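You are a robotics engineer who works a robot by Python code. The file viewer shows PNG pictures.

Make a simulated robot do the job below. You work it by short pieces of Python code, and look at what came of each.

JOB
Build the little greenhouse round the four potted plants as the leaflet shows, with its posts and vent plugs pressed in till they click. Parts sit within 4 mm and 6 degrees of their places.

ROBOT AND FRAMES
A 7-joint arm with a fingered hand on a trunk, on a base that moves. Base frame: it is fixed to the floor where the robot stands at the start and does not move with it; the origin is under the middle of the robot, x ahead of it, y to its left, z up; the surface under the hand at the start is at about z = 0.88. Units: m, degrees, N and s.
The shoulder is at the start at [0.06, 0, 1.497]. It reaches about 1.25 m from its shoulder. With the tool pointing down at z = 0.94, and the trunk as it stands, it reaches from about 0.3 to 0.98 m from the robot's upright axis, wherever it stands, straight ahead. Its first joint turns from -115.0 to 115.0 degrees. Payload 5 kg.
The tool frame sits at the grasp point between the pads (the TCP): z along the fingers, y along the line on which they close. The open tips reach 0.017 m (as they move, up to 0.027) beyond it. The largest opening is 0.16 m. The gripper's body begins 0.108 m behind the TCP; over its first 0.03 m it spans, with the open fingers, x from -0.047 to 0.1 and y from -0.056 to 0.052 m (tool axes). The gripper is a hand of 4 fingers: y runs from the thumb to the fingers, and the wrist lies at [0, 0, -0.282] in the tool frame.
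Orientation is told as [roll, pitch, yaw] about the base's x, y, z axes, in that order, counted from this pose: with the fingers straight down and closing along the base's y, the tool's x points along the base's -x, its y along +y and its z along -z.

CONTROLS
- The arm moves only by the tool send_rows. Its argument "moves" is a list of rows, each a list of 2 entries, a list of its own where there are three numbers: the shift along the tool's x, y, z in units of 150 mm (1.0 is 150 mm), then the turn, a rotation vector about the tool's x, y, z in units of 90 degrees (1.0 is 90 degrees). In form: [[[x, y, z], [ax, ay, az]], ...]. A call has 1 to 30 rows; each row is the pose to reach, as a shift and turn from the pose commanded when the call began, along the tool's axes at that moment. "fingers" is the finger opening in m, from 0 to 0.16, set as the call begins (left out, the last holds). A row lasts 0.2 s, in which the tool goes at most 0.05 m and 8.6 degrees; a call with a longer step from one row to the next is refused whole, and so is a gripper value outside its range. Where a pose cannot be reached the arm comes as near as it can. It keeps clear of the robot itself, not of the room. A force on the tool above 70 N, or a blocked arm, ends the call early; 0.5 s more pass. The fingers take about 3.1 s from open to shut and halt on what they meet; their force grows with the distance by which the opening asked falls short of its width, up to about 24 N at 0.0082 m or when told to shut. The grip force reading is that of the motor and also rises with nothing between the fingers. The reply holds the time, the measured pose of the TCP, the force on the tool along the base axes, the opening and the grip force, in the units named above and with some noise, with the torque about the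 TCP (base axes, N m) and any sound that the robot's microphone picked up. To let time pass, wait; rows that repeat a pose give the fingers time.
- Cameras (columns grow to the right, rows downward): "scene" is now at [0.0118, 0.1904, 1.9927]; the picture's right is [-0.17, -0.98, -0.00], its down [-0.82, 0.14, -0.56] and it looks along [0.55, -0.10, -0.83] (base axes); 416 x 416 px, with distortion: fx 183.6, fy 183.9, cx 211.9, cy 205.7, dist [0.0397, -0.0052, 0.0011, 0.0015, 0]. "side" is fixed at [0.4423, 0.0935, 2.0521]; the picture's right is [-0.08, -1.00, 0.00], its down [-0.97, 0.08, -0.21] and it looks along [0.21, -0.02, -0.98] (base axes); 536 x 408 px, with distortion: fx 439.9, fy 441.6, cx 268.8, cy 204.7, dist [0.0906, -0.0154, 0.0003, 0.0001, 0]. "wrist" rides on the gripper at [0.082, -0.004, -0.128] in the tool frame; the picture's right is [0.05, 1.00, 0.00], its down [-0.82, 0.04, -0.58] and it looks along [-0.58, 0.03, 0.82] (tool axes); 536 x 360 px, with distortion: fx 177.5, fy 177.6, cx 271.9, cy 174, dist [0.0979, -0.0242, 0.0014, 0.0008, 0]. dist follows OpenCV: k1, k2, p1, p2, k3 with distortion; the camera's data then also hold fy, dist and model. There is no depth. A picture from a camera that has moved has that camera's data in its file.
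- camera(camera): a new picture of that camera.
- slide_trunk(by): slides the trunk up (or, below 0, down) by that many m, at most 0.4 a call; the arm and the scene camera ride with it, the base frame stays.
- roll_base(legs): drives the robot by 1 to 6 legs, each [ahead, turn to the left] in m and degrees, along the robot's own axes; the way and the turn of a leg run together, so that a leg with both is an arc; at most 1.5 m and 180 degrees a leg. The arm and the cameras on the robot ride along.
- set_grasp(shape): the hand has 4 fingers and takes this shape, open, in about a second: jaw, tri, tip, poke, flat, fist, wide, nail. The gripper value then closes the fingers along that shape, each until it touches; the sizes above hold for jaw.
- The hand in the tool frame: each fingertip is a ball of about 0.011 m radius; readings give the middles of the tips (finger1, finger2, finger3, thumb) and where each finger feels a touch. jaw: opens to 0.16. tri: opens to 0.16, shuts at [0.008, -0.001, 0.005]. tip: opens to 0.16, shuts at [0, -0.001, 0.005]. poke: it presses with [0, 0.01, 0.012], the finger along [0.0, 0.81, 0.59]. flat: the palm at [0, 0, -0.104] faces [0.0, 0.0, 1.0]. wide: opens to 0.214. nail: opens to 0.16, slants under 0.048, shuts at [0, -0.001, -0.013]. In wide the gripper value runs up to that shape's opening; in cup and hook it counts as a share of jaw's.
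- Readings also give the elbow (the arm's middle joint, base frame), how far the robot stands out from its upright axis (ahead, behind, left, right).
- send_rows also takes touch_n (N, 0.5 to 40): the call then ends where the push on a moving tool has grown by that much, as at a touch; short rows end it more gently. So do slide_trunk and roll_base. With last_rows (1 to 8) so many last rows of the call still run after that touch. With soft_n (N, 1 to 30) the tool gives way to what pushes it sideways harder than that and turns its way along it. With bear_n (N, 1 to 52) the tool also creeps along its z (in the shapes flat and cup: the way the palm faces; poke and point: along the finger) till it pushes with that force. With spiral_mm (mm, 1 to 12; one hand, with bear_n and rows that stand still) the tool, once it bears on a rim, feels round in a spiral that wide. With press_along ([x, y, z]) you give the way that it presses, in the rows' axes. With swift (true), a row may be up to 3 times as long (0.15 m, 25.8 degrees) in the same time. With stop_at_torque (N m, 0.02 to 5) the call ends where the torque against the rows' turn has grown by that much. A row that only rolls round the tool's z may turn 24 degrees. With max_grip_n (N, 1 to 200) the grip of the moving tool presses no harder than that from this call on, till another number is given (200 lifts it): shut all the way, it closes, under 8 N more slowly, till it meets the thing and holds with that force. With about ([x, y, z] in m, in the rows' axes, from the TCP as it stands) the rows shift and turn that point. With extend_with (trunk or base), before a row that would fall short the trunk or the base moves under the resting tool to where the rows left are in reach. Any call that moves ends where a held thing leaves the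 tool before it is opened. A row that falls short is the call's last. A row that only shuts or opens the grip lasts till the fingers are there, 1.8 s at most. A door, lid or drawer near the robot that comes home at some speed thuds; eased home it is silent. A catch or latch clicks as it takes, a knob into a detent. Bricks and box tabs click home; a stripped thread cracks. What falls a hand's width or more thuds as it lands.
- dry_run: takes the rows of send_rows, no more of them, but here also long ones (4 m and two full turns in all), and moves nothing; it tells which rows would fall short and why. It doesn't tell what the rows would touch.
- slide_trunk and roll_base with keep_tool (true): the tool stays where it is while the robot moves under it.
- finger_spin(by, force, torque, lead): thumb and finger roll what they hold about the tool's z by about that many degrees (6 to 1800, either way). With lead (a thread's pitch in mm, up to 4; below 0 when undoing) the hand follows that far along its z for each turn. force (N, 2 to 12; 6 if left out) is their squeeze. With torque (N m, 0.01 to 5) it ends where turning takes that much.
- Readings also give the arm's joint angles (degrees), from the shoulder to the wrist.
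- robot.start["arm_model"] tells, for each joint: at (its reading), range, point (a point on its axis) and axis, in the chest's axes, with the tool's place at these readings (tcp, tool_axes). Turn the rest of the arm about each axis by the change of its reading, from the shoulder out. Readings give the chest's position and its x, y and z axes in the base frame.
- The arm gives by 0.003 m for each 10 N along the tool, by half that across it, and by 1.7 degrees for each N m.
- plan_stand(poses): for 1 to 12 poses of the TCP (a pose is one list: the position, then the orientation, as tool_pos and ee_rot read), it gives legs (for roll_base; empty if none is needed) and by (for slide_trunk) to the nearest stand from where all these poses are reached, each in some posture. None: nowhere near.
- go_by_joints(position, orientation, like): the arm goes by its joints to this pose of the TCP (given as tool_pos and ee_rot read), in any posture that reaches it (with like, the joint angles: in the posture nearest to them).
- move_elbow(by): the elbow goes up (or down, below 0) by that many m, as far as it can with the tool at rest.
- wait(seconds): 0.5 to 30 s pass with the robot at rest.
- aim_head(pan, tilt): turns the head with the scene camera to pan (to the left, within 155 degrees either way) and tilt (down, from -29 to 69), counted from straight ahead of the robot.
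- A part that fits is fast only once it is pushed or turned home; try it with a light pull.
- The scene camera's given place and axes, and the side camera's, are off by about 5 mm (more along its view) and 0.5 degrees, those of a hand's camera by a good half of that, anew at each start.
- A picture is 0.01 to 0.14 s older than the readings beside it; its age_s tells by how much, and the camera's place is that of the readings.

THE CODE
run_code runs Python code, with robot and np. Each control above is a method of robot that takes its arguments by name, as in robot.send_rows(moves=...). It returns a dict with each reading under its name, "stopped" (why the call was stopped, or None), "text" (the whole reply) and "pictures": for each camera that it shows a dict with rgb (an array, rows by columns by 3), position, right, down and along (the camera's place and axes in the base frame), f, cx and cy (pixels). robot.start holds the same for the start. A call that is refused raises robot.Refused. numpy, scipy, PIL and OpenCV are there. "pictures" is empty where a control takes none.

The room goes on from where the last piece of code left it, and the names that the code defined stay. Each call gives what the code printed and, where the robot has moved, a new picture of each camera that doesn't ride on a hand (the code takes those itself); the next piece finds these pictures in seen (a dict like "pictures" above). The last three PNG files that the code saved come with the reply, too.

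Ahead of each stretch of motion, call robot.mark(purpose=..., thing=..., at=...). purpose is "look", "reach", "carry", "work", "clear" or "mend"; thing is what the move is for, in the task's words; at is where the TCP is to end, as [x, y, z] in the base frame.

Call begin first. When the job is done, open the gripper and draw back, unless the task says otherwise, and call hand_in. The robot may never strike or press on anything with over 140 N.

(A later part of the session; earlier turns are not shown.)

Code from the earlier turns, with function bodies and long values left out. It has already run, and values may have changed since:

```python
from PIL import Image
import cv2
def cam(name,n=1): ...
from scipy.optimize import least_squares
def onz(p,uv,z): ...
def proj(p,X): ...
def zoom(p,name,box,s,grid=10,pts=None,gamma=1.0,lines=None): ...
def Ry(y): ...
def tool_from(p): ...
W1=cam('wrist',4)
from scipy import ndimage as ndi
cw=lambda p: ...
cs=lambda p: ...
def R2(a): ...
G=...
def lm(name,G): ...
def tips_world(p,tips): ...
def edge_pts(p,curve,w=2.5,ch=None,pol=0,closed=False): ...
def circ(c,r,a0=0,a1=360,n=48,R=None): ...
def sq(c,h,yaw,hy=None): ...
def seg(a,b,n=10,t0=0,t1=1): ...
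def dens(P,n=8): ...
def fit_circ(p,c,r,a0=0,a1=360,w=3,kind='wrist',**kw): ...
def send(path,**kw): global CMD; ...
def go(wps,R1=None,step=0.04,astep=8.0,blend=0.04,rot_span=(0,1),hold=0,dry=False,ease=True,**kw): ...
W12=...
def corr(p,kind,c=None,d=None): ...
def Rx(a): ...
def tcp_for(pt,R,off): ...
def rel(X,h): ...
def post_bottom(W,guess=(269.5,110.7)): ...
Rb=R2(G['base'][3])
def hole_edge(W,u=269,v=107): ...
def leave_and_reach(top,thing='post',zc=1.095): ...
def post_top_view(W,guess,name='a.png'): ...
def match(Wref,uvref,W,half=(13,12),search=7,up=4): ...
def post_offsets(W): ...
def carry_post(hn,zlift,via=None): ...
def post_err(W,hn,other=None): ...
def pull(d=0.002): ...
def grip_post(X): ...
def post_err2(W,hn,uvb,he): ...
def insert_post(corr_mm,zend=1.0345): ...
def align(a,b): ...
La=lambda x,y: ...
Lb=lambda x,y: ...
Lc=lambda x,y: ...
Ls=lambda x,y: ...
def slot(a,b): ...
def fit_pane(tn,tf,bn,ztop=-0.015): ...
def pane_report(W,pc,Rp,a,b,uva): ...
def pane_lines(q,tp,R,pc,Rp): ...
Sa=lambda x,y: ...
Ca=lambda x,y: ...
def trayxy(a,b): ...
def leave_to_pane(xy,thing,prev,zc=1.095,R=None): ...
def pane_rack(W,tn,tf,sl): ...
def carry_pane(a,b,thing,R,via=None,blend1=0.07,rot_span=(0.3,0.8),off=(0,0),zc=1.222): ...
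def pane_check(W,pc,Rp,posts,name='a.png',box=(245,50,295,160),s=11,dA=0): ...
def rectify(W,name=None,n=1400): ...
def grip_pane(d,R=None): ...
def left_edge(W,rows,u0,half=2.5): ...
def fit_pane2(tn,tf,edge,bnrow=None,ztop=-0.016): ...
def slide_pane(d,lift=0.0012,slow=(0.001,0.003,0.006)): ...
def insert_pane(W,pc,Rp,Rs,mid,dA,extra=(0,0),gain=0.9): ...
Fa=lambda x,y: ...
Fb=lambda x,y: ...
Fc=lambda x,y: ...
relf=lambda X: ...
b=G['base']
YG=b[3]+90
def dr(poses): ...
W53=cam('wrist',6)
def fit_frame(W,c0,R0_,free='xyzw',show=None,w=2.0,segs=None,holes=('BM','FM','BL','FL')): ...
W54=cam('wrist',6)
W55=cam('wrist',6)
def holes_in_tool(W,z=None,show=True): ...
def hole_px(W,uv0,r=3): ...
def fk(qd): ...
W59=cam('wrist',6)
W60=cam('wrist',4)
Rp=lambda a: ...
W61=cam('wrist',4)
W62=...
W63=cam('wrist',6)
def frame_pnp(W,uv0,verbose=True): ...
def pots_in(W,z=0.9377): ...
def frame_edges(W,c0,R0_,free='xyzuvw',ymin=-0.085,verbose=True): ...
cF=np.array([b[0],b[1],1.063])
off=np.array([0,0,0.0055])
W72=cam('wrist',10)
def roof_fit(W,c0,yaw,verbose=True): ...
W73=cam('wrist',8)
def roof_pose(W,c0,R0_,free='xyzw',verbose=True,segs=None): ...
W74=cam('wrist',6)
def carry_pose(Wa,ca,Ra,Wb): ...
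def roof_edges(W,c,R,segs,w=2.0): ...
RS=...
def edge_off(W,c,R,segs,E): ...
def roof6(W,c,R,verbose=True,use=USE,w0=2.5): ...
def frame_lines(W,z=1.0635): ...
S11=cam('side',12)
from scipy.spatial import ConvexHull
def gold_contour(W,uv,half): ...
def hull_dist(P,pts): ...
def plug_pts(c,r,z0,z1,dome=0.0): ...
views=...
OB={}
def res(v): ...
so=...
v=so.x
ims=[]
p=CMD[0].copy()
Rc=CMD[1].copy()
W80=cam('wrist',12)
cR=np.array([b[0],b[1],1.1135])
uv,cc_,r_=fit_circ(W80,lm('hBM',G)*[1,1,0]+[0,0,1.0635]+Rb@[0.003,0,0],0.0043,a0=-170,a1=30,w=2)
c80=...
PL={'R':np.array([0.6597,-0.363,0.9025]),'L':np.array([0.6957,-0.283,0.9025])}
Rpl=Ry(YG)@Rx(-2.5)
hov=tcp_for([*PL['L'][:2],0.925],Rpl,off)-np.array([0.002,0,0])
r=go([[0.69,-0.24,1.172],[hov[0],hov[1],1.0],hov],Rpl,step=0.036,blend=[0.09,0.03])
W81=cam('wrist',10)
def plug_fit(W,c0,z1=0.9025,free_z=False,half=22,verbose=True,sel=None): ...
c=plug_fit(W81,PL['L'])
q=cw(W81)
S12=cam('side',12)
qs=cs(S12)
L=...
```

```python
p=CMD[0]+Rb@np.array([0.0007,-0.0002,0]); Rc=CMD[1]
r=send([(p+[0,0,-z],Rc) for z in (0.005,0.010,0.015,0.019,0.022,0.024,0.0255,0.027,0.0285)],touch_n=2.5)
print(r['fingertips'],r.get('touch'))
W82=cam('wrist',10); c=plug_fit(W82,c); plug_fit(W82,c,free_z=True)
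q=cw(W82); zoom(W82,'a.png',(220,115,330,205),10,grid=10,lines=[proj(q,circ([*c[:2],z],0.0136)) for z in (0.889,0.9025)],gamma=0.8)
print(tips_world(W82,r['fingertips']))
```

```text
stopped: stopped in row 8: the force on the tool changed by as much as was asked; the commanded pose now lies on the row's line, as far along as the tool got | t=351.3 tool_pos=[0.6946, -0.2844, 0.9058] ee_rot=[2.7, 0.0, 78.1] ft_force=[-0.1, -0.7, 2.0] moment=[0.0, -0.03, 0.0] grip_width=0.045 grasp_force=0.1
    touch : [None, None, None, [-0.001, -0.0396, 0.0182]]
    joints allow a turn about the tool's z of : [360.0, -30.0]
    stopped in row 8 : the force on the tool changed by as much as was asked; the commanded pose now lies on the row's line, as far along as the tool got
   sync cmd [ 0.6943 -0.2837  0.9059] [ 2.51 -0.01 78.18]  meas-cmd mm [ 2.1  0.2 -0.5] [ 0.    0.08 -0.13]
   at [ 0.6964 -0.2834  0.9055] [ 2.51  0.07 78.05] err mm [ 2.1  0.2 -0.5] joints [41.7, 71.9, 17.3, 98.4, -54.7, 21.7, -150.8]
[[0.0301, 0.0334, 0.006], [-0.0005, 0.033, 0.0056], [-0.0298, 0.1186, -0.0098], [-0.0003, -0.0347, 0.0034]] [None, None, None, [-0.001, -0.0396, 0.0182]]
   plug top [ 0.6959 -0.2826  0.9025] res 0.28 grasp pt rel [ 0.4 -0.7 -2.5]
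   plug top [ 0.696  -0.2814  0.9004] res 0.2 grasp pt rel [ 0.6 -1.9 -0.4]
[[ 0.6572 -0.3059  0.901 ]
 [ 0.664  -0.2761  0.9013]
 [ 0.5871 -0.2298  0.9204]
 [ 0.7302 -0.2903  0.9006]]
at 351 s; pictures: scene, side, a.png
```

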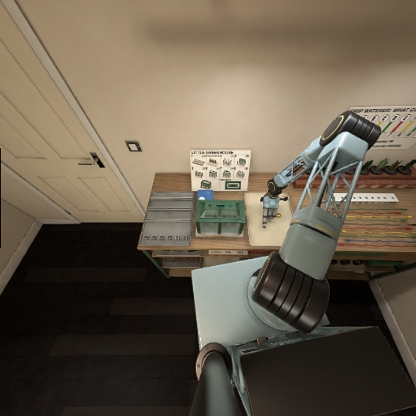

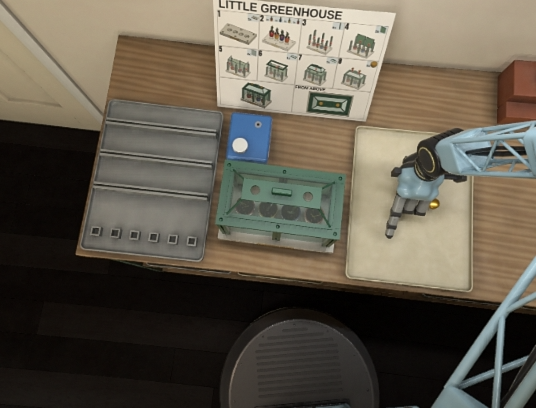

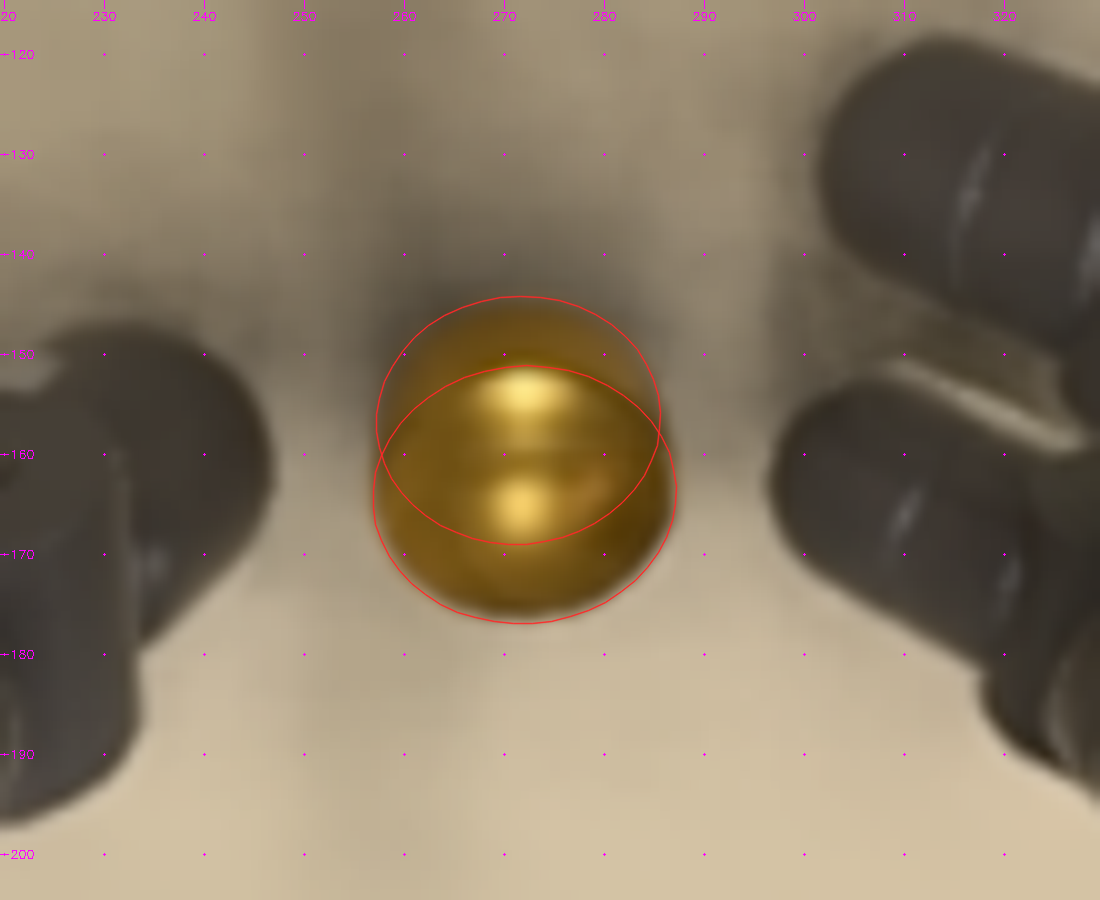

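```python
p=CMD[0].copy(); Rc=CMD[1]; d=Rb@np.array([-0.0003,0.0009,0])
r=send([(p+d*f+[0,0,z],Rc) for f,z in ((0.4,0.0008),(0.8,0.0009),(1,0.0008),(1.05,0.0007),(1.1,0.0006))],fingers=0.015,max_grip_n=9)
print(r['fingertips'],r.get('touch'))
W83=cam('wrist',10); c=plug_fit(W83,c); plug_fit(W83,c,free_z=True)
q=cw(W83); zoom(W83,'a.png',(220,115,330,205),10,grid=10,lines=[proj(q,circ([*c[:2],z],0.0136)) for z in (0.889,0.9025)],gamma=0.8)
```

```text
stopped: None | t=353.1 tool_pos=[0.694, -0.2822, 0.9066] ee_rot=[2.7, 0.1, 78.1] ft_force=[-0.9, 0.3, 0.0] moment=[0.0, 0.01, 0.04] grip_width=0.0213 grasp_force=9.3
    touch : [None, [0.0009, 0.0145, 0.0059], None, [-0.001, -0.0134, 0.0051]]
    joints allow a turn about the tool's z of : [360.0, -30.0]
   at [ 0.6945 -0.2835  0.9061] [ 2.7   0.06 78.14] err mm [ 0.4 -0.9 -0.4] joints [41.5, 71.8, 17.3, 98.6, -54.6, 21.7, -150.6]
[[0.03, 0.015, 0.0043], [-0.0001, 0.023, 0.0071], [-0.0301, 0.1008, 0.0023], [-0.0001, -0.0227, 0.0045]] [None, [0.0009, 0.0145, 0.0059], None, [-0.001, -0.0134, 0.0051]]
   plug top [ 0.6931 -0.2832  0.9025] res 0.49 grasp pt rel [ 1.3  0.1 -1.9]
   plug top [ 0.6931 -0.2813  0.8993] res 0.34 grasp pt rel [ 1.6 -1.9  1.4]
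at 353 s; pictures: scene, side, a.png
```

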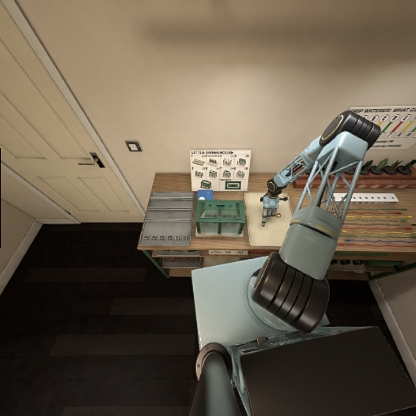

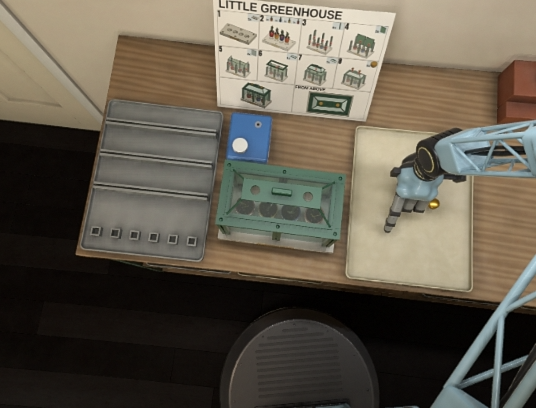

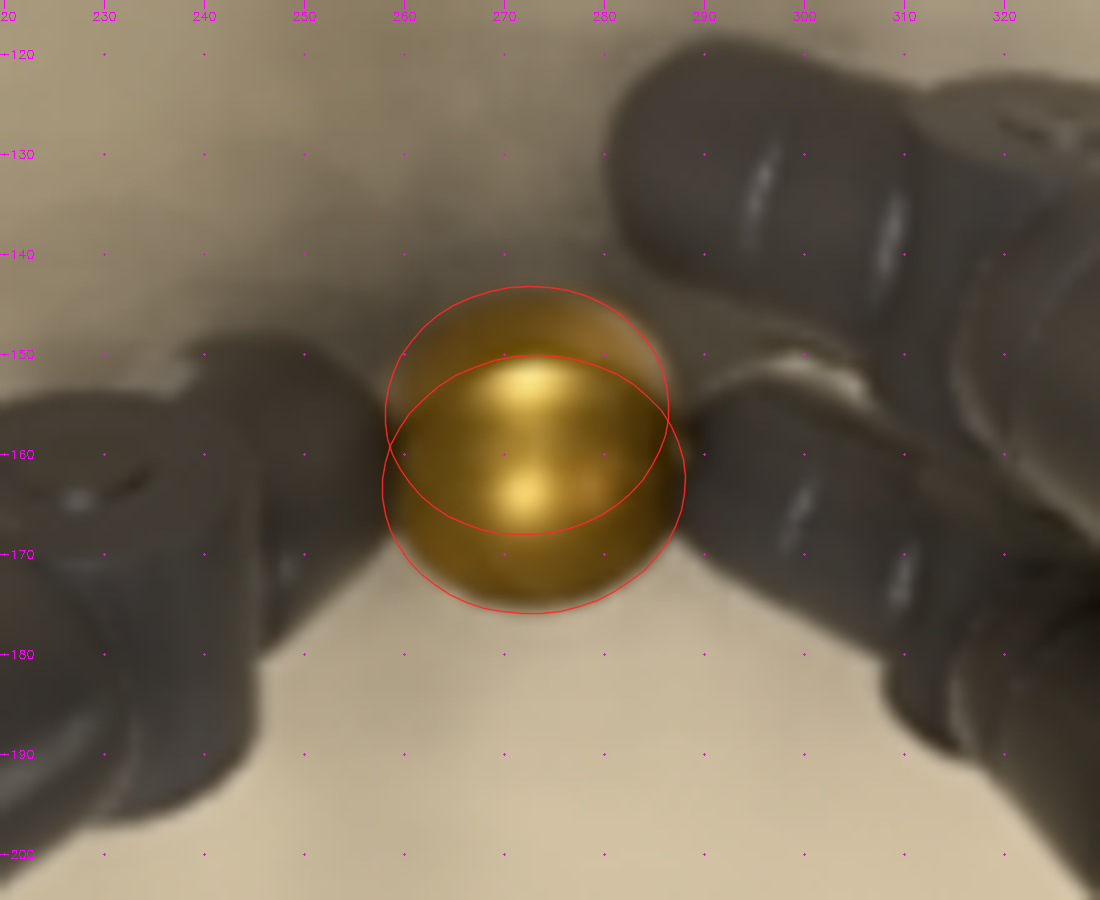

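```python
HOLE={'L':np.array([b[0],b[1],1.1145])+Rb@[0.0007,0.0573,0],'R':np.array([b[0],b[1],1.1145])+Rb@[0.0007,-0.0573,0]}
robot.mark(purpose='carry',thing='vent plug',at=[HOLE['L'][0],HOLE['L'][1],1.133])
p=CMD[0].copy()
r=send([(p+[0,0,z],CMD[1]) for z in (0.004,0.012,0.024,0.036)]); print(r['fingertips'])
W84=cam('wrist',8)
e83=gold_contour(W83,(273,160),22); e84=gold_contour(W84,(273,160),22)
print(e83.min(0),e83.max(0),e84.min(0),e84.max(0))
Image.fromarray(np.hstack([zoom(Wx,None,(245,130,305,190),10,grid=10,gamma=0.8) for Wx in (W83,W84)])).save('a.png')
```

```text
stopped: None | t=354.3 tool_pos=[0.6945, -0.28, 0.9428] ee_rot=[2.6, 0.1, 78.0] ft_force=[0.9, -0.9, 0.2] moment=[-0.02, -0.03, -0.02] grip_width=0.0214 grasp_force=8.6
    touch : [None, [0.0015, 0.0149, 0.006], None, [-0.0006, -0.0133, 0.0044]]
    joints allow a turn about the tool's z of : [360.0, -30.0]
   at [ 0.6961 -0.2795  0.9442] [ 2.61  0.2  78.08] err mm [1.9 3.2 1.7] joints [42.5, 68.1, 18.8, 101.3, -53.8, 23.2, -151.1]
[[0.03, 0.015, 0.0043], [-0.0001, 0.023, 0.0071], [-0.0302, 0.1007, 0.0027], [-0.0001, -0.0227, 0.0045]]
[257.1837 143.5954] [287.7399 175.482 ] [256.8906 143.6368] [289.1801 175.4499]
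at 354 s; pictures: scene, side, a.png
```

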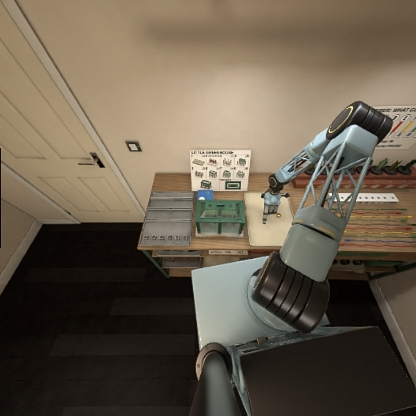

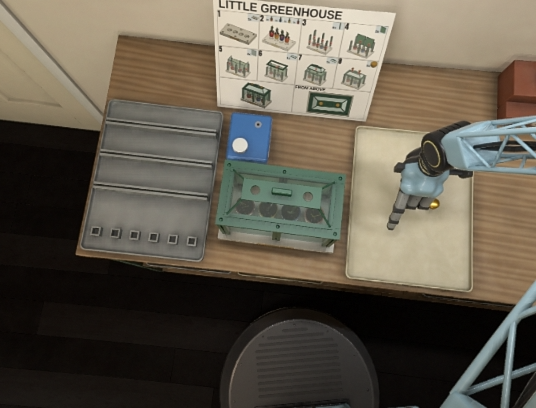

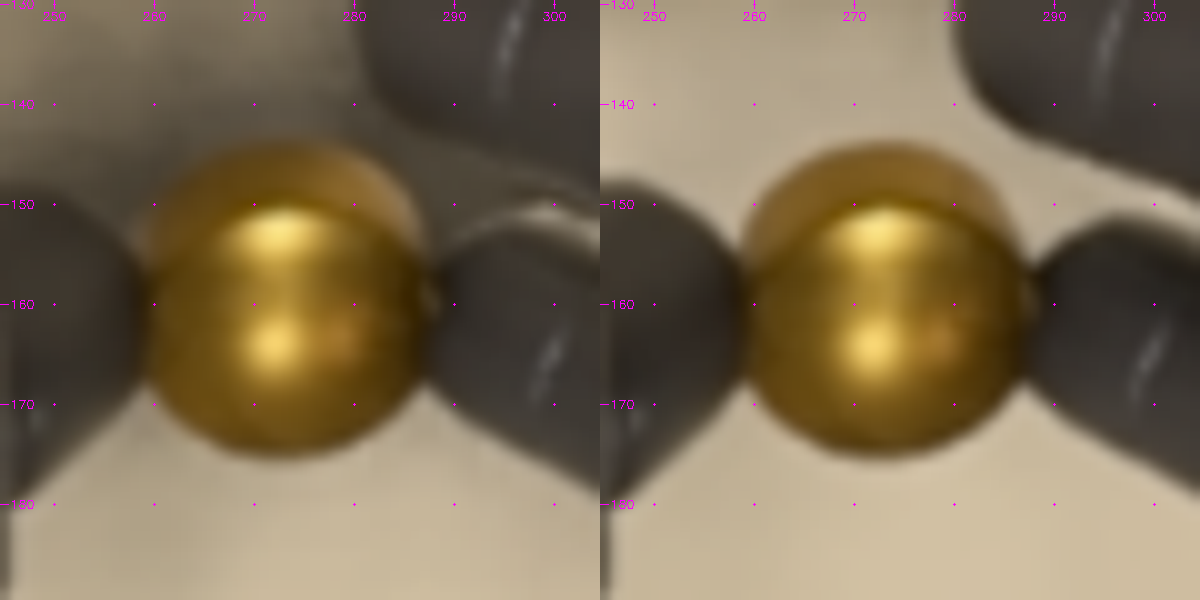

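```python
tp,Rt=tool_from(W83); stem_w=tp+Rt@off+Rb@np.array([-0.00135,0.0004,0]); stem_w[2]=0.8856
stem_t=(stem_w-tp)@Rt; print(stem_t*1e3)
hov=tcp_for(HOLE['L']+[0,0,0.025],Rpl,stem_t)-np.array([0.001,0,0])
r=go([[0.692,-0.255,1.178],[hov[0]-0.003,hov[1]-0.02,1.178],hov],Rpl,step=0.028,blend=[0.09,0.02])
print(r['fingertips'],r['elbow'])
W85=cam('wrist',12)
def hole_fit(W,h,a0=-150,a1=-30,verbose=True,side=1):
    """vent hole from its near arc and the plate's long edges"""
    q=cw(W); c=np.array(h,float)
    for it in range(3):
        e,s=edge_pts(W,proj(q,circ(c,0.0104,a0+b[3],a1+b[3],24)),3.5 if it==0 else 1.3); X=onz(q,e,c[2])[:,:2]
        so=least_squares(lambda v:(np.hypot(*(X-v).T)-0.0104)*1e3,c[:2],loss='soft_l1',f_scale=0.2); c[:2]=so.x
    tp,Rt=tool_from(W)
    if verbose: print('   hole',c,'res',np.abs(so.fun).mean().round(2),'stem rel',rel(tp+Rt@stem_t,c))
    return c
h85=hole_fit(W85,HOLE['L'])
c85,R85=roof_pose(W85,np.array([b[0],b[1],1.1145])+(h85-HOLE['L']),Rb,'xyw',segs=[((0.02425,-0.03),(0.02425,0.03)),((-0.02425,-0.04),(-0.02425,-0.0))])
q=cw(W85); L=[proj(q,circ(h85,0.0104)),proj(q,dens(sq(h85-Rb@[0,0.0573,0],0.02425,b[3],0.0865)))]
zoom(W85,'a.png',(220,0,330,200),6,grid=10,lines=L,gamma=0.8)
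e85=gold_contour(W85,(273,160),22); print(e85.min(0),e85.max(0))
```

```text
[-0.4151  0.6403 20.5776]
stopped: None | t=359.2 tool_pos=[0.6805, 0.1052, 1.1615] ee_rot=[2.7, 0.2, 78.0] ft_force=[-0.7, -0.7, -0.1] moment=[0.04, 0.0, -0.02] grip_width=0.021 grasp_force=9.1
    touch : [None, [0.001, 0.0148, 0.0062], None, [-0.0017, -0.0137, 0.0053]]
    joints allow a turn about the tool's z of : [360.0, -70.0]
   at [0.6813 0.1043 1.1598] [ 2.77  0.16 78.07] err mm [ 2.8  2.3 -0.2] joints [14.9, 43.5, 30.8, 121.2, -43.4, 29.5, -119.2]
[[0.0294, 0.0141, 0.0045], [-0.0001, 0.023, 0.0071], [-0.03, 0.0944, 0.0043], [-0.0001, -0.0227, 0.0045]] [0.5238, -0.0722, 1.8344]
   hole [0.6787 0.1049 1.1145] res 0.61 stem rel [ 1.   0.3 24.8]
   roof [0.6676 0.047  1.1145] [  0.    -0.   -12.99] res  -0.38/0.44 0.76/0.16 -0.17/0.55 | grasp pt rel [ 0.1 58.9 39.8]
[257.3299 144.0426] [287.6495 176.406 ]
at 359 s; pictures: scene, side, a.png
```

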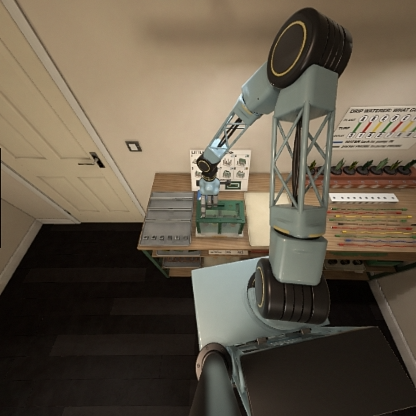

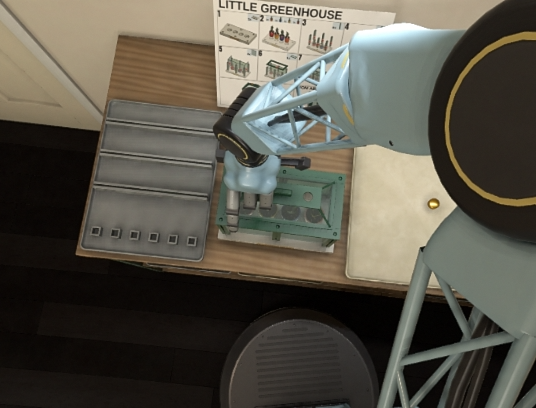

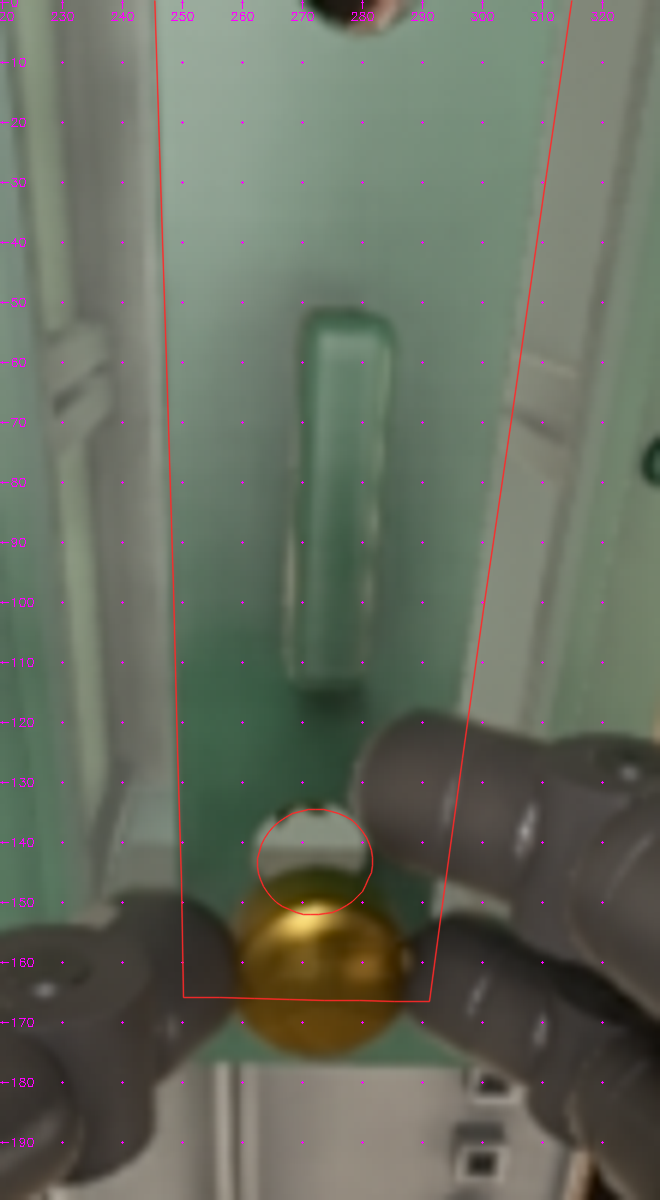

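```python
W85=cam('wrist',24); q=cw(W85)
def hole_fit2(W,h,arcs=((-185,-135),(-65,-40)),verbose=True):
    q=cw(W); c=np.array(h,float)
    for it in range(3):
        e=np.vstack([edge_pts(W,proj(q,circ(c,0.0104,a0+b[3],a1+b[3],12)),2 if it==0 else 1.2)[0] for a0,a1 in arcs]); X=onz(q,e,c[2])[:,:2]
        so=least_squares(lambda v:(np.hypot(*(X-v).T)-0.0104)*1e3,c[:2],loss='soft_l1',f_scale=0.2); c[:2]=so.x
    tp,Rt=tool_from(W)
    if verbose: print('   hole',c,'res',np.abs(so.fun).mean().round(2),'stem rel',rel(tp+Rt@stem_t,c))
    return c,e
h85,e=hole_fit2(W85,h85,((-45,5),(-95,-80),(-140,-115)))
for sx,ys in ((1,(-0.08,-0.015)),(-1,(-0.10,-0.035))):
    ee,s=edge_pts(W85,proj(q,seg(h85+Rb@[sx*0.02425,ys[0],0],h85+Rb@[sx*0.02425,ys[1],0],24)),2); X=rel(onz(q,ee,h85[2]),h85); pf=np.polyfit(X[:,1],X[:,0],1); print(sx,np.median(X[:,0]),pf,np.std(X[:,0]))
a1=zoom(W85,None,(252,125,294,182),16,grid=5,lines=[proj(q,circ(h85,0.0104))],pts=e[::3],gamma=0.7)
a2=zoom(W84,None,(252,125,294,182),16,grid=5,gamma=0.7)
Image.fromarray(np.hstack([a1,a2])).save('a.png')
for Wx in (W83,W84,W85):
    g=Wx['rgb']; col=g[:,271:275].mean(1); sat=(col[:,0]-col[:,2])/(col[:,0]+20); print(np.round(sat[140:148],2),np.round(sat[172:180],2))
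```

```text
hole [0.6796 0.1042 1.1145] res 0.6 stem rel [ 0.   0.8 24.8]
1 23.9 [-0.0073 23.5508] 0.2217355782608346
-1 -23.7 [  0.0083 -23.2627] 0.47782420640045214
[0.24 0.24 0.26 0.34 0.5  0.62 0.67 0.69] [0.7  0.69 0.65 0.47 0.29 0.24 0.24 0.24]
[0.24 0.24 0.24 0.28 0.44 0.61 0.66 0.69] [0.7  0.68 0.65 0.44 0.27 0.24 0.24 0.24]
[0.07 0.11 0.15 0.18 0.27 0.43 0.5  0.54] [0.72 0.71 0.66 0.53 0.31 0.16 0.13 0.13]
at 359 s; pictures: a.png
```

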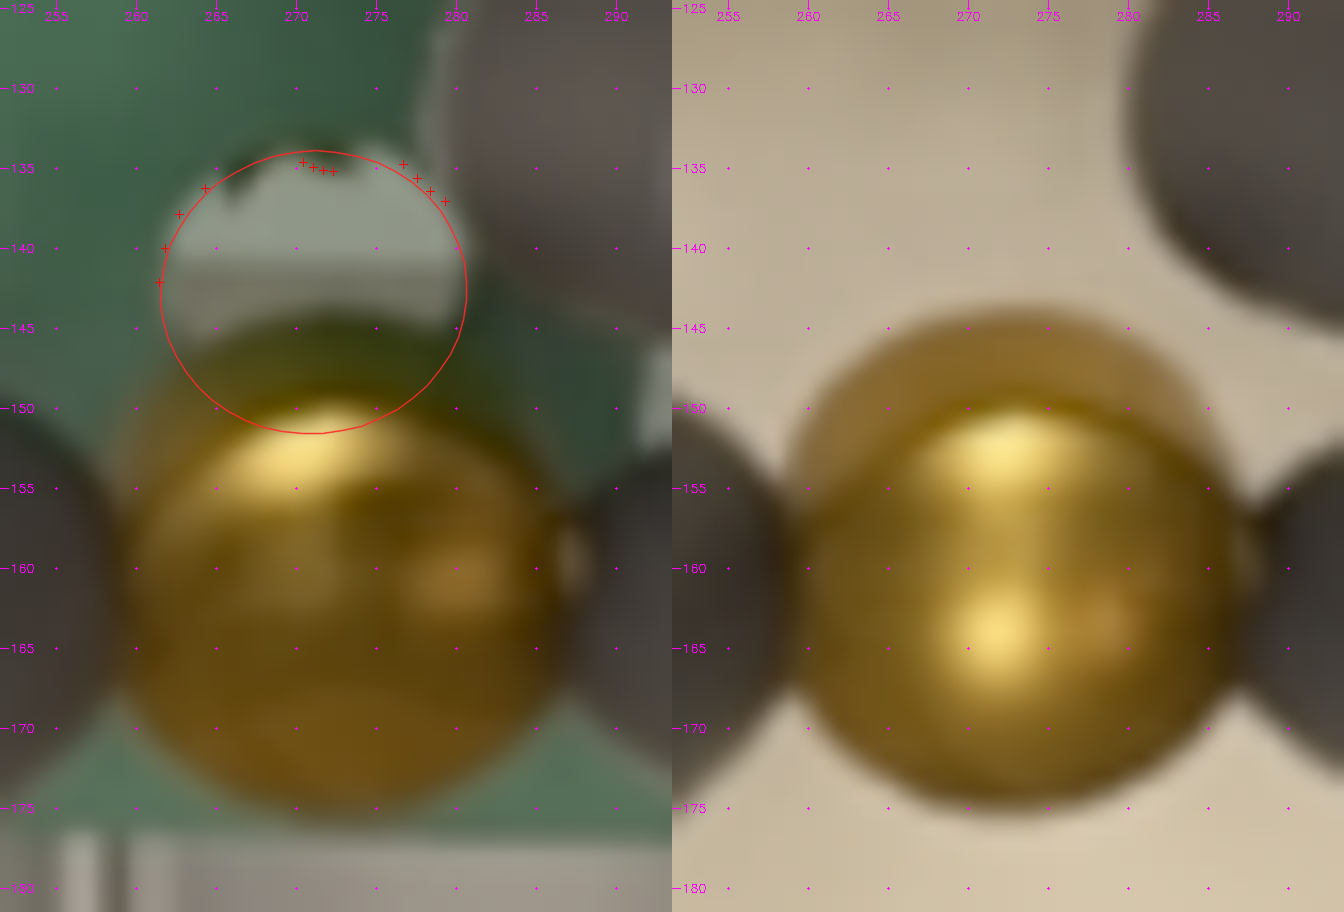

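```python
h85,e=hole_fit2(W85,h85*[1,1,0]+[0,0,1.1135],((-45,5),(-140,-110)))
p=CMD[0]+Rb@np.array([0.0003,0.0,0]); Rc=CMD[1]
r=send([(p+[0,0,-z],Rc) for z in (0.004,0.009,0.013,0.0145)])
W86=cam('wrist',24); q=cw(W86)
def handle_fit(W,h,sgn=1,zp=1.1135):
    q=cw(W); out=[]
    for sx,ys in ((1,(-0.08,-0.015)),(-1,(-0.10,-0.04))):
        ee,s=edge_pts(W,proj(q,seg(h+Rb@[sx*0.02425,ys[0],0],h+Rb@[sx*0.02425,ys[1],0],24)),2); X=rel(onz(q,ee,h[2]),h); out.append(np.median(X[:,0]))
    print('   plate edges',out)
handle_fit(W85,h85); handle_fit(W86,h85)
h86,e=hole_fit2(W86,h85,((-60,-20),(-135,-105)))
a1=zoom(W86,None,(252,100,294,182),12,grid=5,lines=[proj(q,circ(h86,0.0104)),proj(q,sq(h85+Rb@[0,-0.0573,0.02],0.0055,b[3],0.02))],pts=e[::3],gamma=0.7)
q5=cw(W85); a2=zoom(W85,None,(252,100,294,182),12,grid=5,lines=[proj(q5,circ(h85,0.0104)),proj(q5,sq(h85+Rb@[0,-0.0573,0.02],0.0055,b[3],0.02))],gamma=0.7)
Image.fromarray(np.hstack([a1,a2])).save('a.png')
```

```text
hole [0.6795 0.104  1.1135] res 0.11 stem rel [ 0.   1.1 25.8]
stopped: None | t=360.5 tool_pos=[0.6795, 0.1038, 1.1467] ee_rot=[2.7, 0.2, 78.0] ft_force=[-1.1, 0.9, 1.1] moment=[0.01, 0.01, -0.03] grip_width=0.021 grasp_force=9.1
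    touch : [[0.0352, 0.0069, 0.0081], [0.0014, 0.0143, 0.0061], None, [-0.0011, -0.013, 0.0048]]
    joints allow a turn about the tool's z of : [360.0, -70.0]
   at [0.682  0.1021 1.1454] [ 2.66  0.16 78.08] err mm [ 3.3  0.2 -0.2] joints [13.9, 44.9, 29.2, 121.0, -44.7, 28.0, -118.2]
   plate edges [np.float64(24.0), np.float64(-23.9)]
   plate edges [np.float64(25.3), np.float64(-22.7)]
   hole [0.6797 0.1038 1.1135] res 0.53 stem rel [ 1.  -0.8 11.3]
at 361 s; pictures: scene, side, a.png
```

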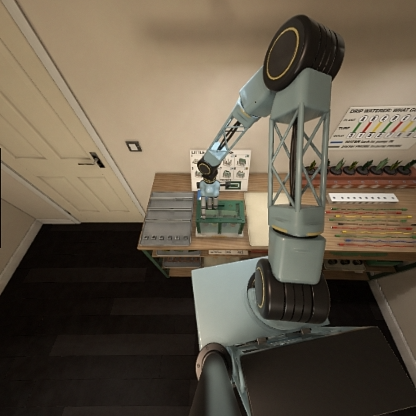

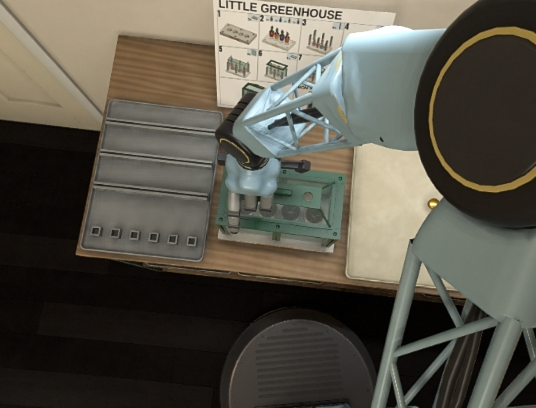

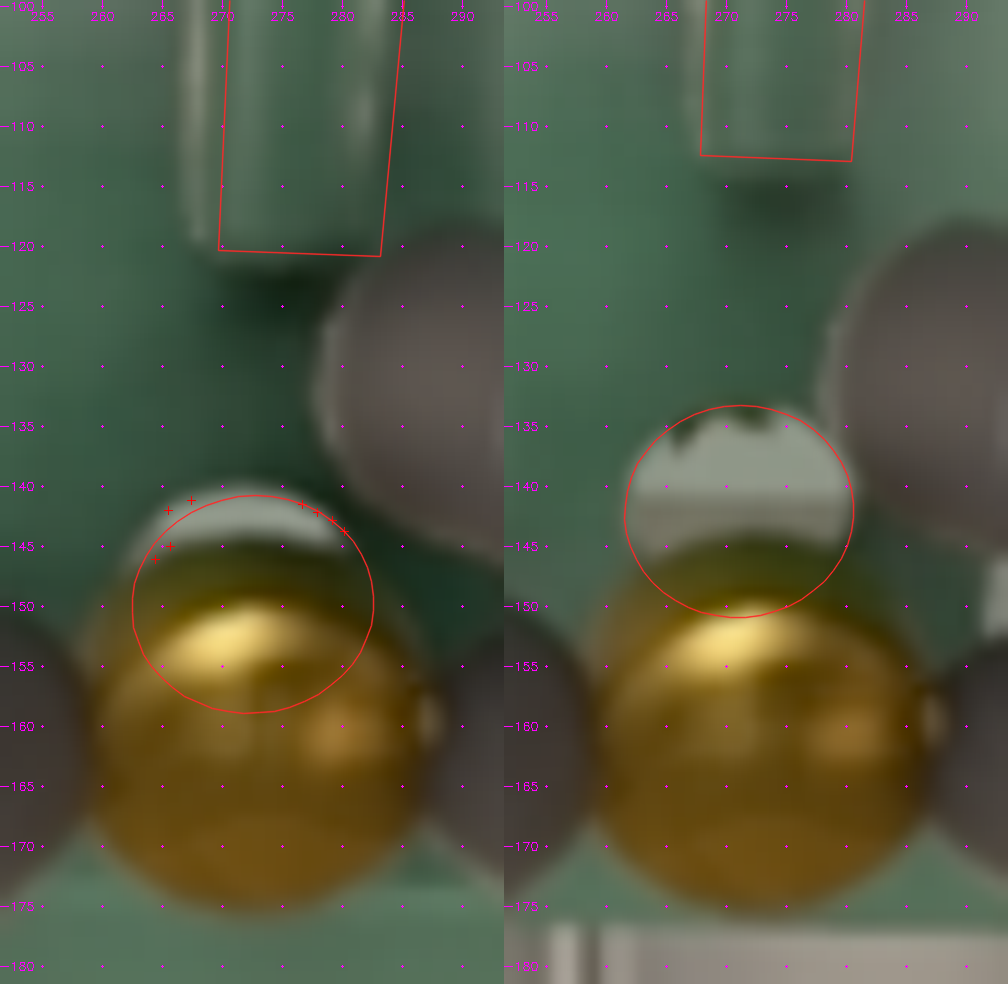

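```python
p0,R0c=CMD[0].copy(),CMD[1].copy(); s0=p0+R0c@stem_t+Rb@np.array([0.0001,-0.0005,0])
def about(dz,a,s=None):
    R_=R2(a)@R0c; return ((s0 if s is None else s)+[0,0,-dz]-R_@stem_t,R_)
r=send([about(0.0,-4),about(0.001,-9),about(0.003,-12),about(0.005,-12)])
print(r['fingertips'],r.get('touch'))
W87=cam('wrist',16); handle_fit(W87,h85); tp,Rt=tool_from(W87); print(rel(tp+Rt@stem_t,h85))
q=cw(W87)
a1=zoom(W87,'a.png',(240,100,310,185),12,grid=5,lines=[proj(q,circ(h85,0.0104)),proj(q,sq(h85+Rb@[0,-0.0573,0.02],0.0055,b[3],0.02)),proj(q,dens(sq(h85-Rb@[0,0.0573,0],0.02425,b[3],0.0865)))],gamma=0.7)
```

```text
stopped: None | t=361.7 tool_pos=[0.6791, 0.1016, 1.1401] ee_rot=[2.4, 0.2, 66.3] ft_force=[0.6, 0.7, -0.8] moment=[-0.01, 0.01, 0.0] grip_width=0.021 grasp_force=8.7
    touch : [None, [0.0012, 0.0149, 0.0053], None, [-0.0005, -0.0131, 0.0057]]
    joints allow a turn about the tool's z of : [360.0, -80.0]
   at [0.681  0.1011 1.1397] [ 2.4   0.05 66.32] err mm [ 2.4 -0.1 -0.8] joints [11.6, 44.4, 25.9, 121.4, -42.0, 25.3, -108.8]
[[0.0294, 0.0141, 0.0045], [-0.0001, 0.023, 0.0071], [-0.03, 0.0944, 0.0043], [-0.0001, -0.0227, 0.0045]] [None, [0.0012, 0.0149, 0.0053], None, [-0.0005, -0.0131, 0.0057]]
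   plate edges [np.float64(24.85), np.float64(-23.0)]
[ 0.7 -1.8  5.7]
at 362 s; pictures: scene, side, a.png
```

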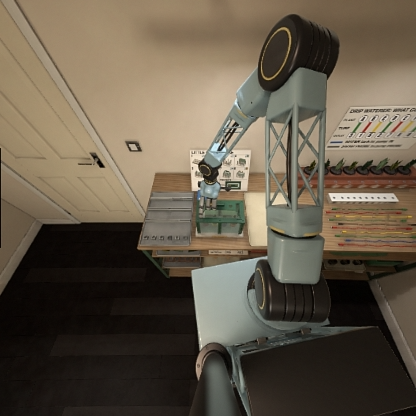

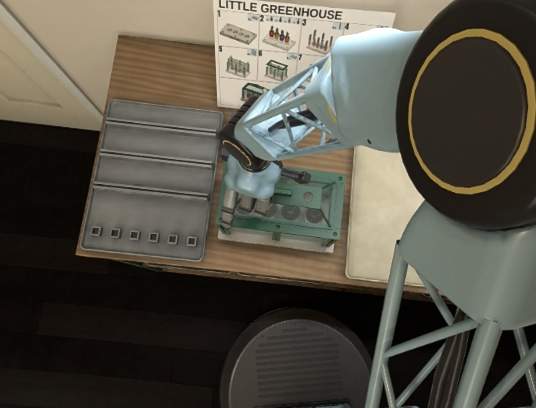

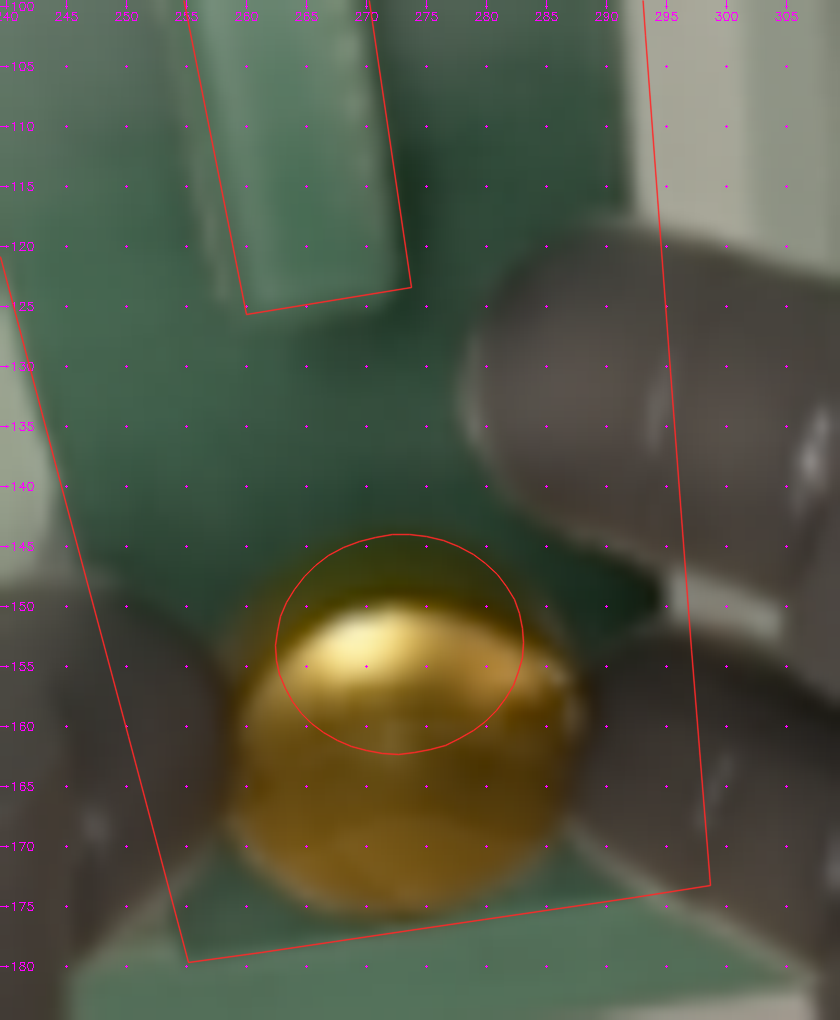

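```python
def end_edge(W,h,xs):
    q=cw(W); g=W['rgb'][...,1]; out=[]
    for x in xs:
        ys=np.arange(0.024,0.034,0.0001); uv=proj(q,np.array([h+Rb@[x,y,0] for y in ys])); v=ndi.map_coordinates(g,[uv[:,1],uv[:,0]],order=3)
        d=np.gradient(v); out.append((round(ys[d.argmax()]*1e3,1),round(d.max(),2)))
    return out
print(end_edge(W86,h85,(-0.014,-0.016,-0.018,-0.02,0.016,0.018,0.02)))
print(end_edge(W87,h85,(-0.016,-0.018,-0.02,-0.022,0.014,0.016,0.018,0.02)))
def handle_end(W,h,y0=-0.0373,sg=-1):
    q=cw(W); g=W['rgb'][...,1]; out=[]
    ys=np.arange(y0-0.004,y0+0.004,0.0001); acc=0
    for x in (-0.003,-0.0015,0,0.0015,0.003):
        uv=proj(q,np.array([h+Rb@[x+0.001,y,0.022] for y in ys])); acc=acc+ndi.map_coordinates(g,[uv[:,1],uv[:,0]],order=3)
    return round(ys[(sg*np.gradient(acc)).argmax()]*1e3,2)
print([handle_end(Wx,h85) for Wx in (W85,W86,W87)])
h86,e=hole_fit2(W86,h85+Rb@[0.0012,-0.0012,0],((-125,-55),)); print(rel(h86,h85))
```

```text
[(np.float64(28.7), np.float64(0.99)), (np.float64(28.7), np.float64(1.33)), (np.float64(28.8), np.float64(1.47)), (np.float64(28.8), np.float64(1.38)), (np.float64(25.1), np.float64(0.94)), (np.float64(27.8), np.float64(1.24)), (np.float64(29.4), np.float64(1.2))]
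[(np.float64(29.3), np.float64(1.57)), (np.float64(26.7), np.float64(1.49)), (np.float64(28.6), np.float64(1.85)), (np.float64(30.5), np.float64(1.67)), (np.float64(29.1), np.float64(1.54)), (np.float64(28.9), np.float64(1.44)), (np.float64(28.9), np.float64(1.16)), (np.float64(29.2), np.float64(1.08))]
[np.float64(-36.4), np.float64(-37.1), np.float64(-37.1)]
   hole [0.6806 0.1032 1.1135] res 0.09 stem rel [-0.1 -0.4 11.3]
[ 1.3 -0.5  0. ]
at 362 s; pictures: none, as the robot has not moved
```

```python
s0=s0+Rb@np.array([0.0002,0.001,0])
r=send([about(z,-12) for z in (0.006,0.008,0.010,0.0115,0.013,0.0145,0.016,0.0175)],touch_n=3.5)
print(r['fingertips'],r.get('touch'))
W88=cam('wrist',16); handle_fit(W88,h85); tp,Rt=tool_from(W88); print(rel(tp+Rt@stem_t,h85),handle_end(W88,h85),end_edge(W88,h85,(0.016,0.018,0.02)))
Image.fromarray(np.hstack([zoom(Wx,None,(245,115,305,185),11,grid=5,gamma=0.7) for Wx in (W87,W88)])).save('a.png')
```

```text
stopped: stopped in row 5: the force on the tool changed by as much as was asked; the commanded pose now lies on the row's line, as far along as the tool got | t=363.1 tool_pos=[0.6796, 0.1029, 1.1356] ee_rot=[2.4, 0.1, 66.4] ft_force=[-0.4, 1.1, 1.0] moment=[0.03, 0.01, -0.04] grip_width=0.021 grasp_force=9.0
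    touch : [None, [-0.0006, 0.015, 0.006], None, [-0.0016, -0.0131, 0.0042]]
    joints allow a turn about the tool's z of : [360.0, -90.0]
    stopped in row 5 : the force on the tool changed by as much as was asked; the commanded pose now lies on the row's line, as far along as the tool got
   sync cmd [0.6789 0.1022 1.1373] [ 2.5   0.01 66.18]  meas-cmd mm [ 2.8  0.1 -1.7] [-0.09  0.09  0.1 ]
   at [0.6817 0.1023 1.1356] [ 2.41  0.1  66.27] err mm [ 2.8  0.1 -1.7] joints [11.1, 44.8, 25.6, 121.3, -42.3, 25.0, -108.5]
[[0.0294, 0.0141, 0.0045], [0.0006, 0.0223, 0.0063], [-0.03, 0.0944, 0.0043], [-0.0001, -0.0227, 0.0045]] [None, [-0.0006, 0.015, 0.006], None, [-0.0016, -0.0131, 0.0042]]
   plate edges [np.float64(25.6), np.float64(-22.8)]
[ 1.1 -0.5  1.6] -37.4 [(np.float64(28.5), np.float64(1.21)), (np.float64(28.3), np.float64(1.12)), (np.float64(28.1), np.float64(0.94))]
at 363 s; pictures: scene, side, a.png
```

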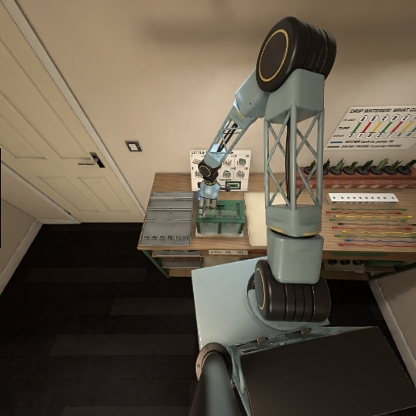

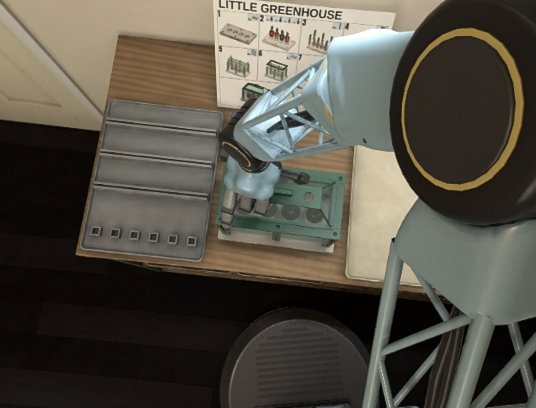

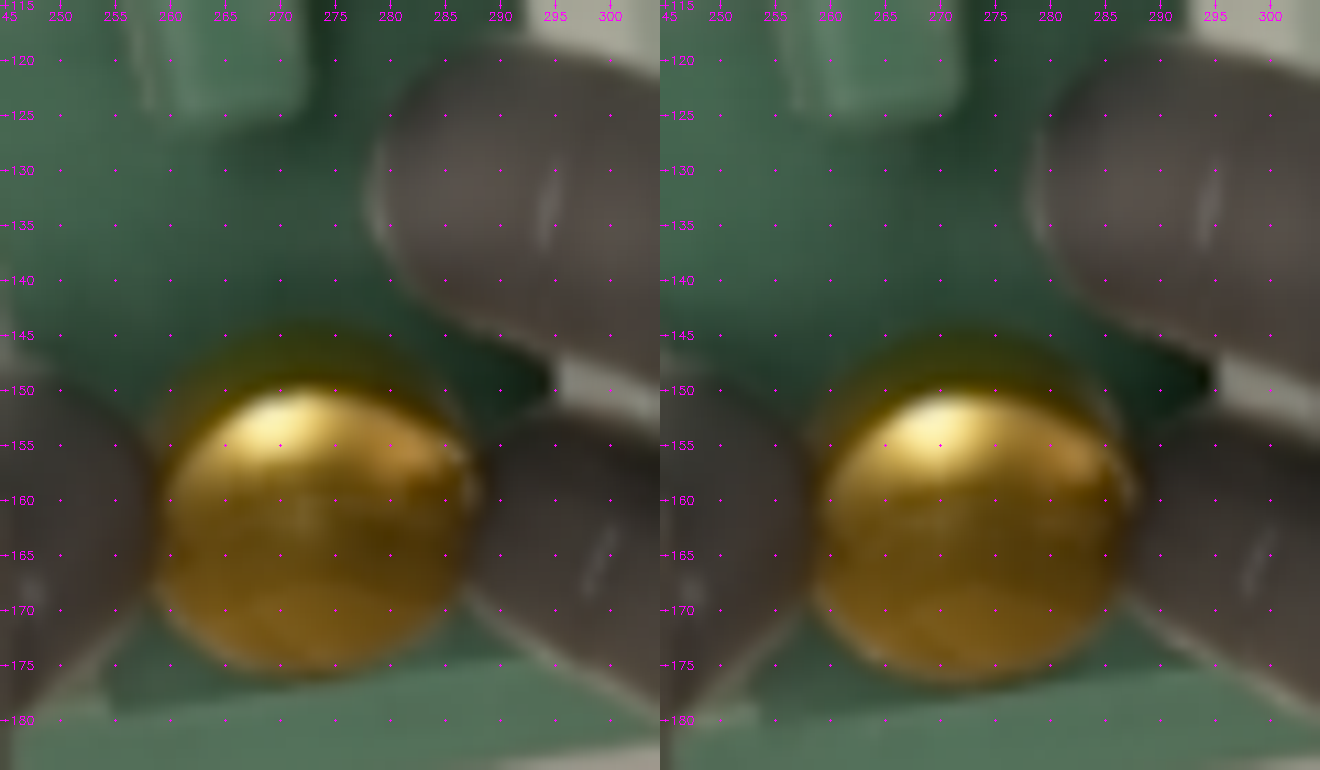

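```python
robot.mark(purpose='work',thing='vent plug',at=[CMD[0][0],CMD[0][1],1.132])
p=CMD[0]+Rb@np.array([0.0002,-0.0007,0]); Rc=CMD[1]
r=send([(p+[0,0,-z],Rc) for z in (0.0,0.001,0.002,0.003,0.004,0.005,0.006,0.007)],touch_n=7.5)
print(r['fingertips'],r.get('touch'))
W89=cam('wrist',16); handle_fit(W89,h85); tp,Rt=tool_from(W89); print(rel(tp+Rt@stem_t,h85),handle_end(W89,h85),end_edge(W89,h85,(0.016,0.018,0.02)))
Image.fromarray(np.hstack([zoom(Wx,None,(245,115,305,185),11,grid=5,gamma=0.7) for Wx in (W88,W89)])).save('a.png')
```

```text
stopped: stopped in row 7: the force on the tool changed by as much as was asked; the commanded pose now lies on the row's line, as far along as the tool got | t=365.0 tool_pos=[0.6795, 0.1025, 1.1354] ee_rot=[2.3, 0.1, 66.4] ft_force=[-0.4, 0.5, 2.5] moment=[-0.03, -0.03, 0.0] grip_width=0.0211 grasp_force=8.9
    touch : [None, [0.0, 0.0153, 0.0062], None, [0.0008, -0.0144, 0.0069]]
    joints allow a turn about the tool's z of : [360.0, -90.0]
    stopped in row 7 : the force on the tool changed by as much as was asked; the commanded pose now lies on the row's line, as far along as the tool got
   sync cmd [0.6792 0.1014 1.1363] [ 2.5   0.01 66.17]  meas-cmd mm [ 2.3  0.6 -0.9] [-0.17  0.1   0.1 ]
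   at [0.6815 0.1019 1.1354] [ 2.33  0.11 66.27] err mm [ 2.3  0.6 -0.9] joints [11.1, 44.8, 25.5, 121.4, -42.4, 24.9, -108.4]
[[0.0294, 0.0141, 0.0045], [0.0006, 0.0223, 0.0063], [-0.03, 0.0944, 0.0043], [-0.0001, -0.0227, 0.0045]] [None, [0.0, 0.0153, 0.0062], None, [0.0008, -0.0144, 0.0069]]
   plate edges [np.float64(25.5), np.float64(-22.8)]
[ 1.  -0.9  1.4] -37.8 [(np.float64(28.0), np.float64(1.14)), (np.float64(27.8), np.float64(0.98)), (np.float64(28.0), np.float64(0.77))]
at 365 s; pictures: scene, side, a.png
```

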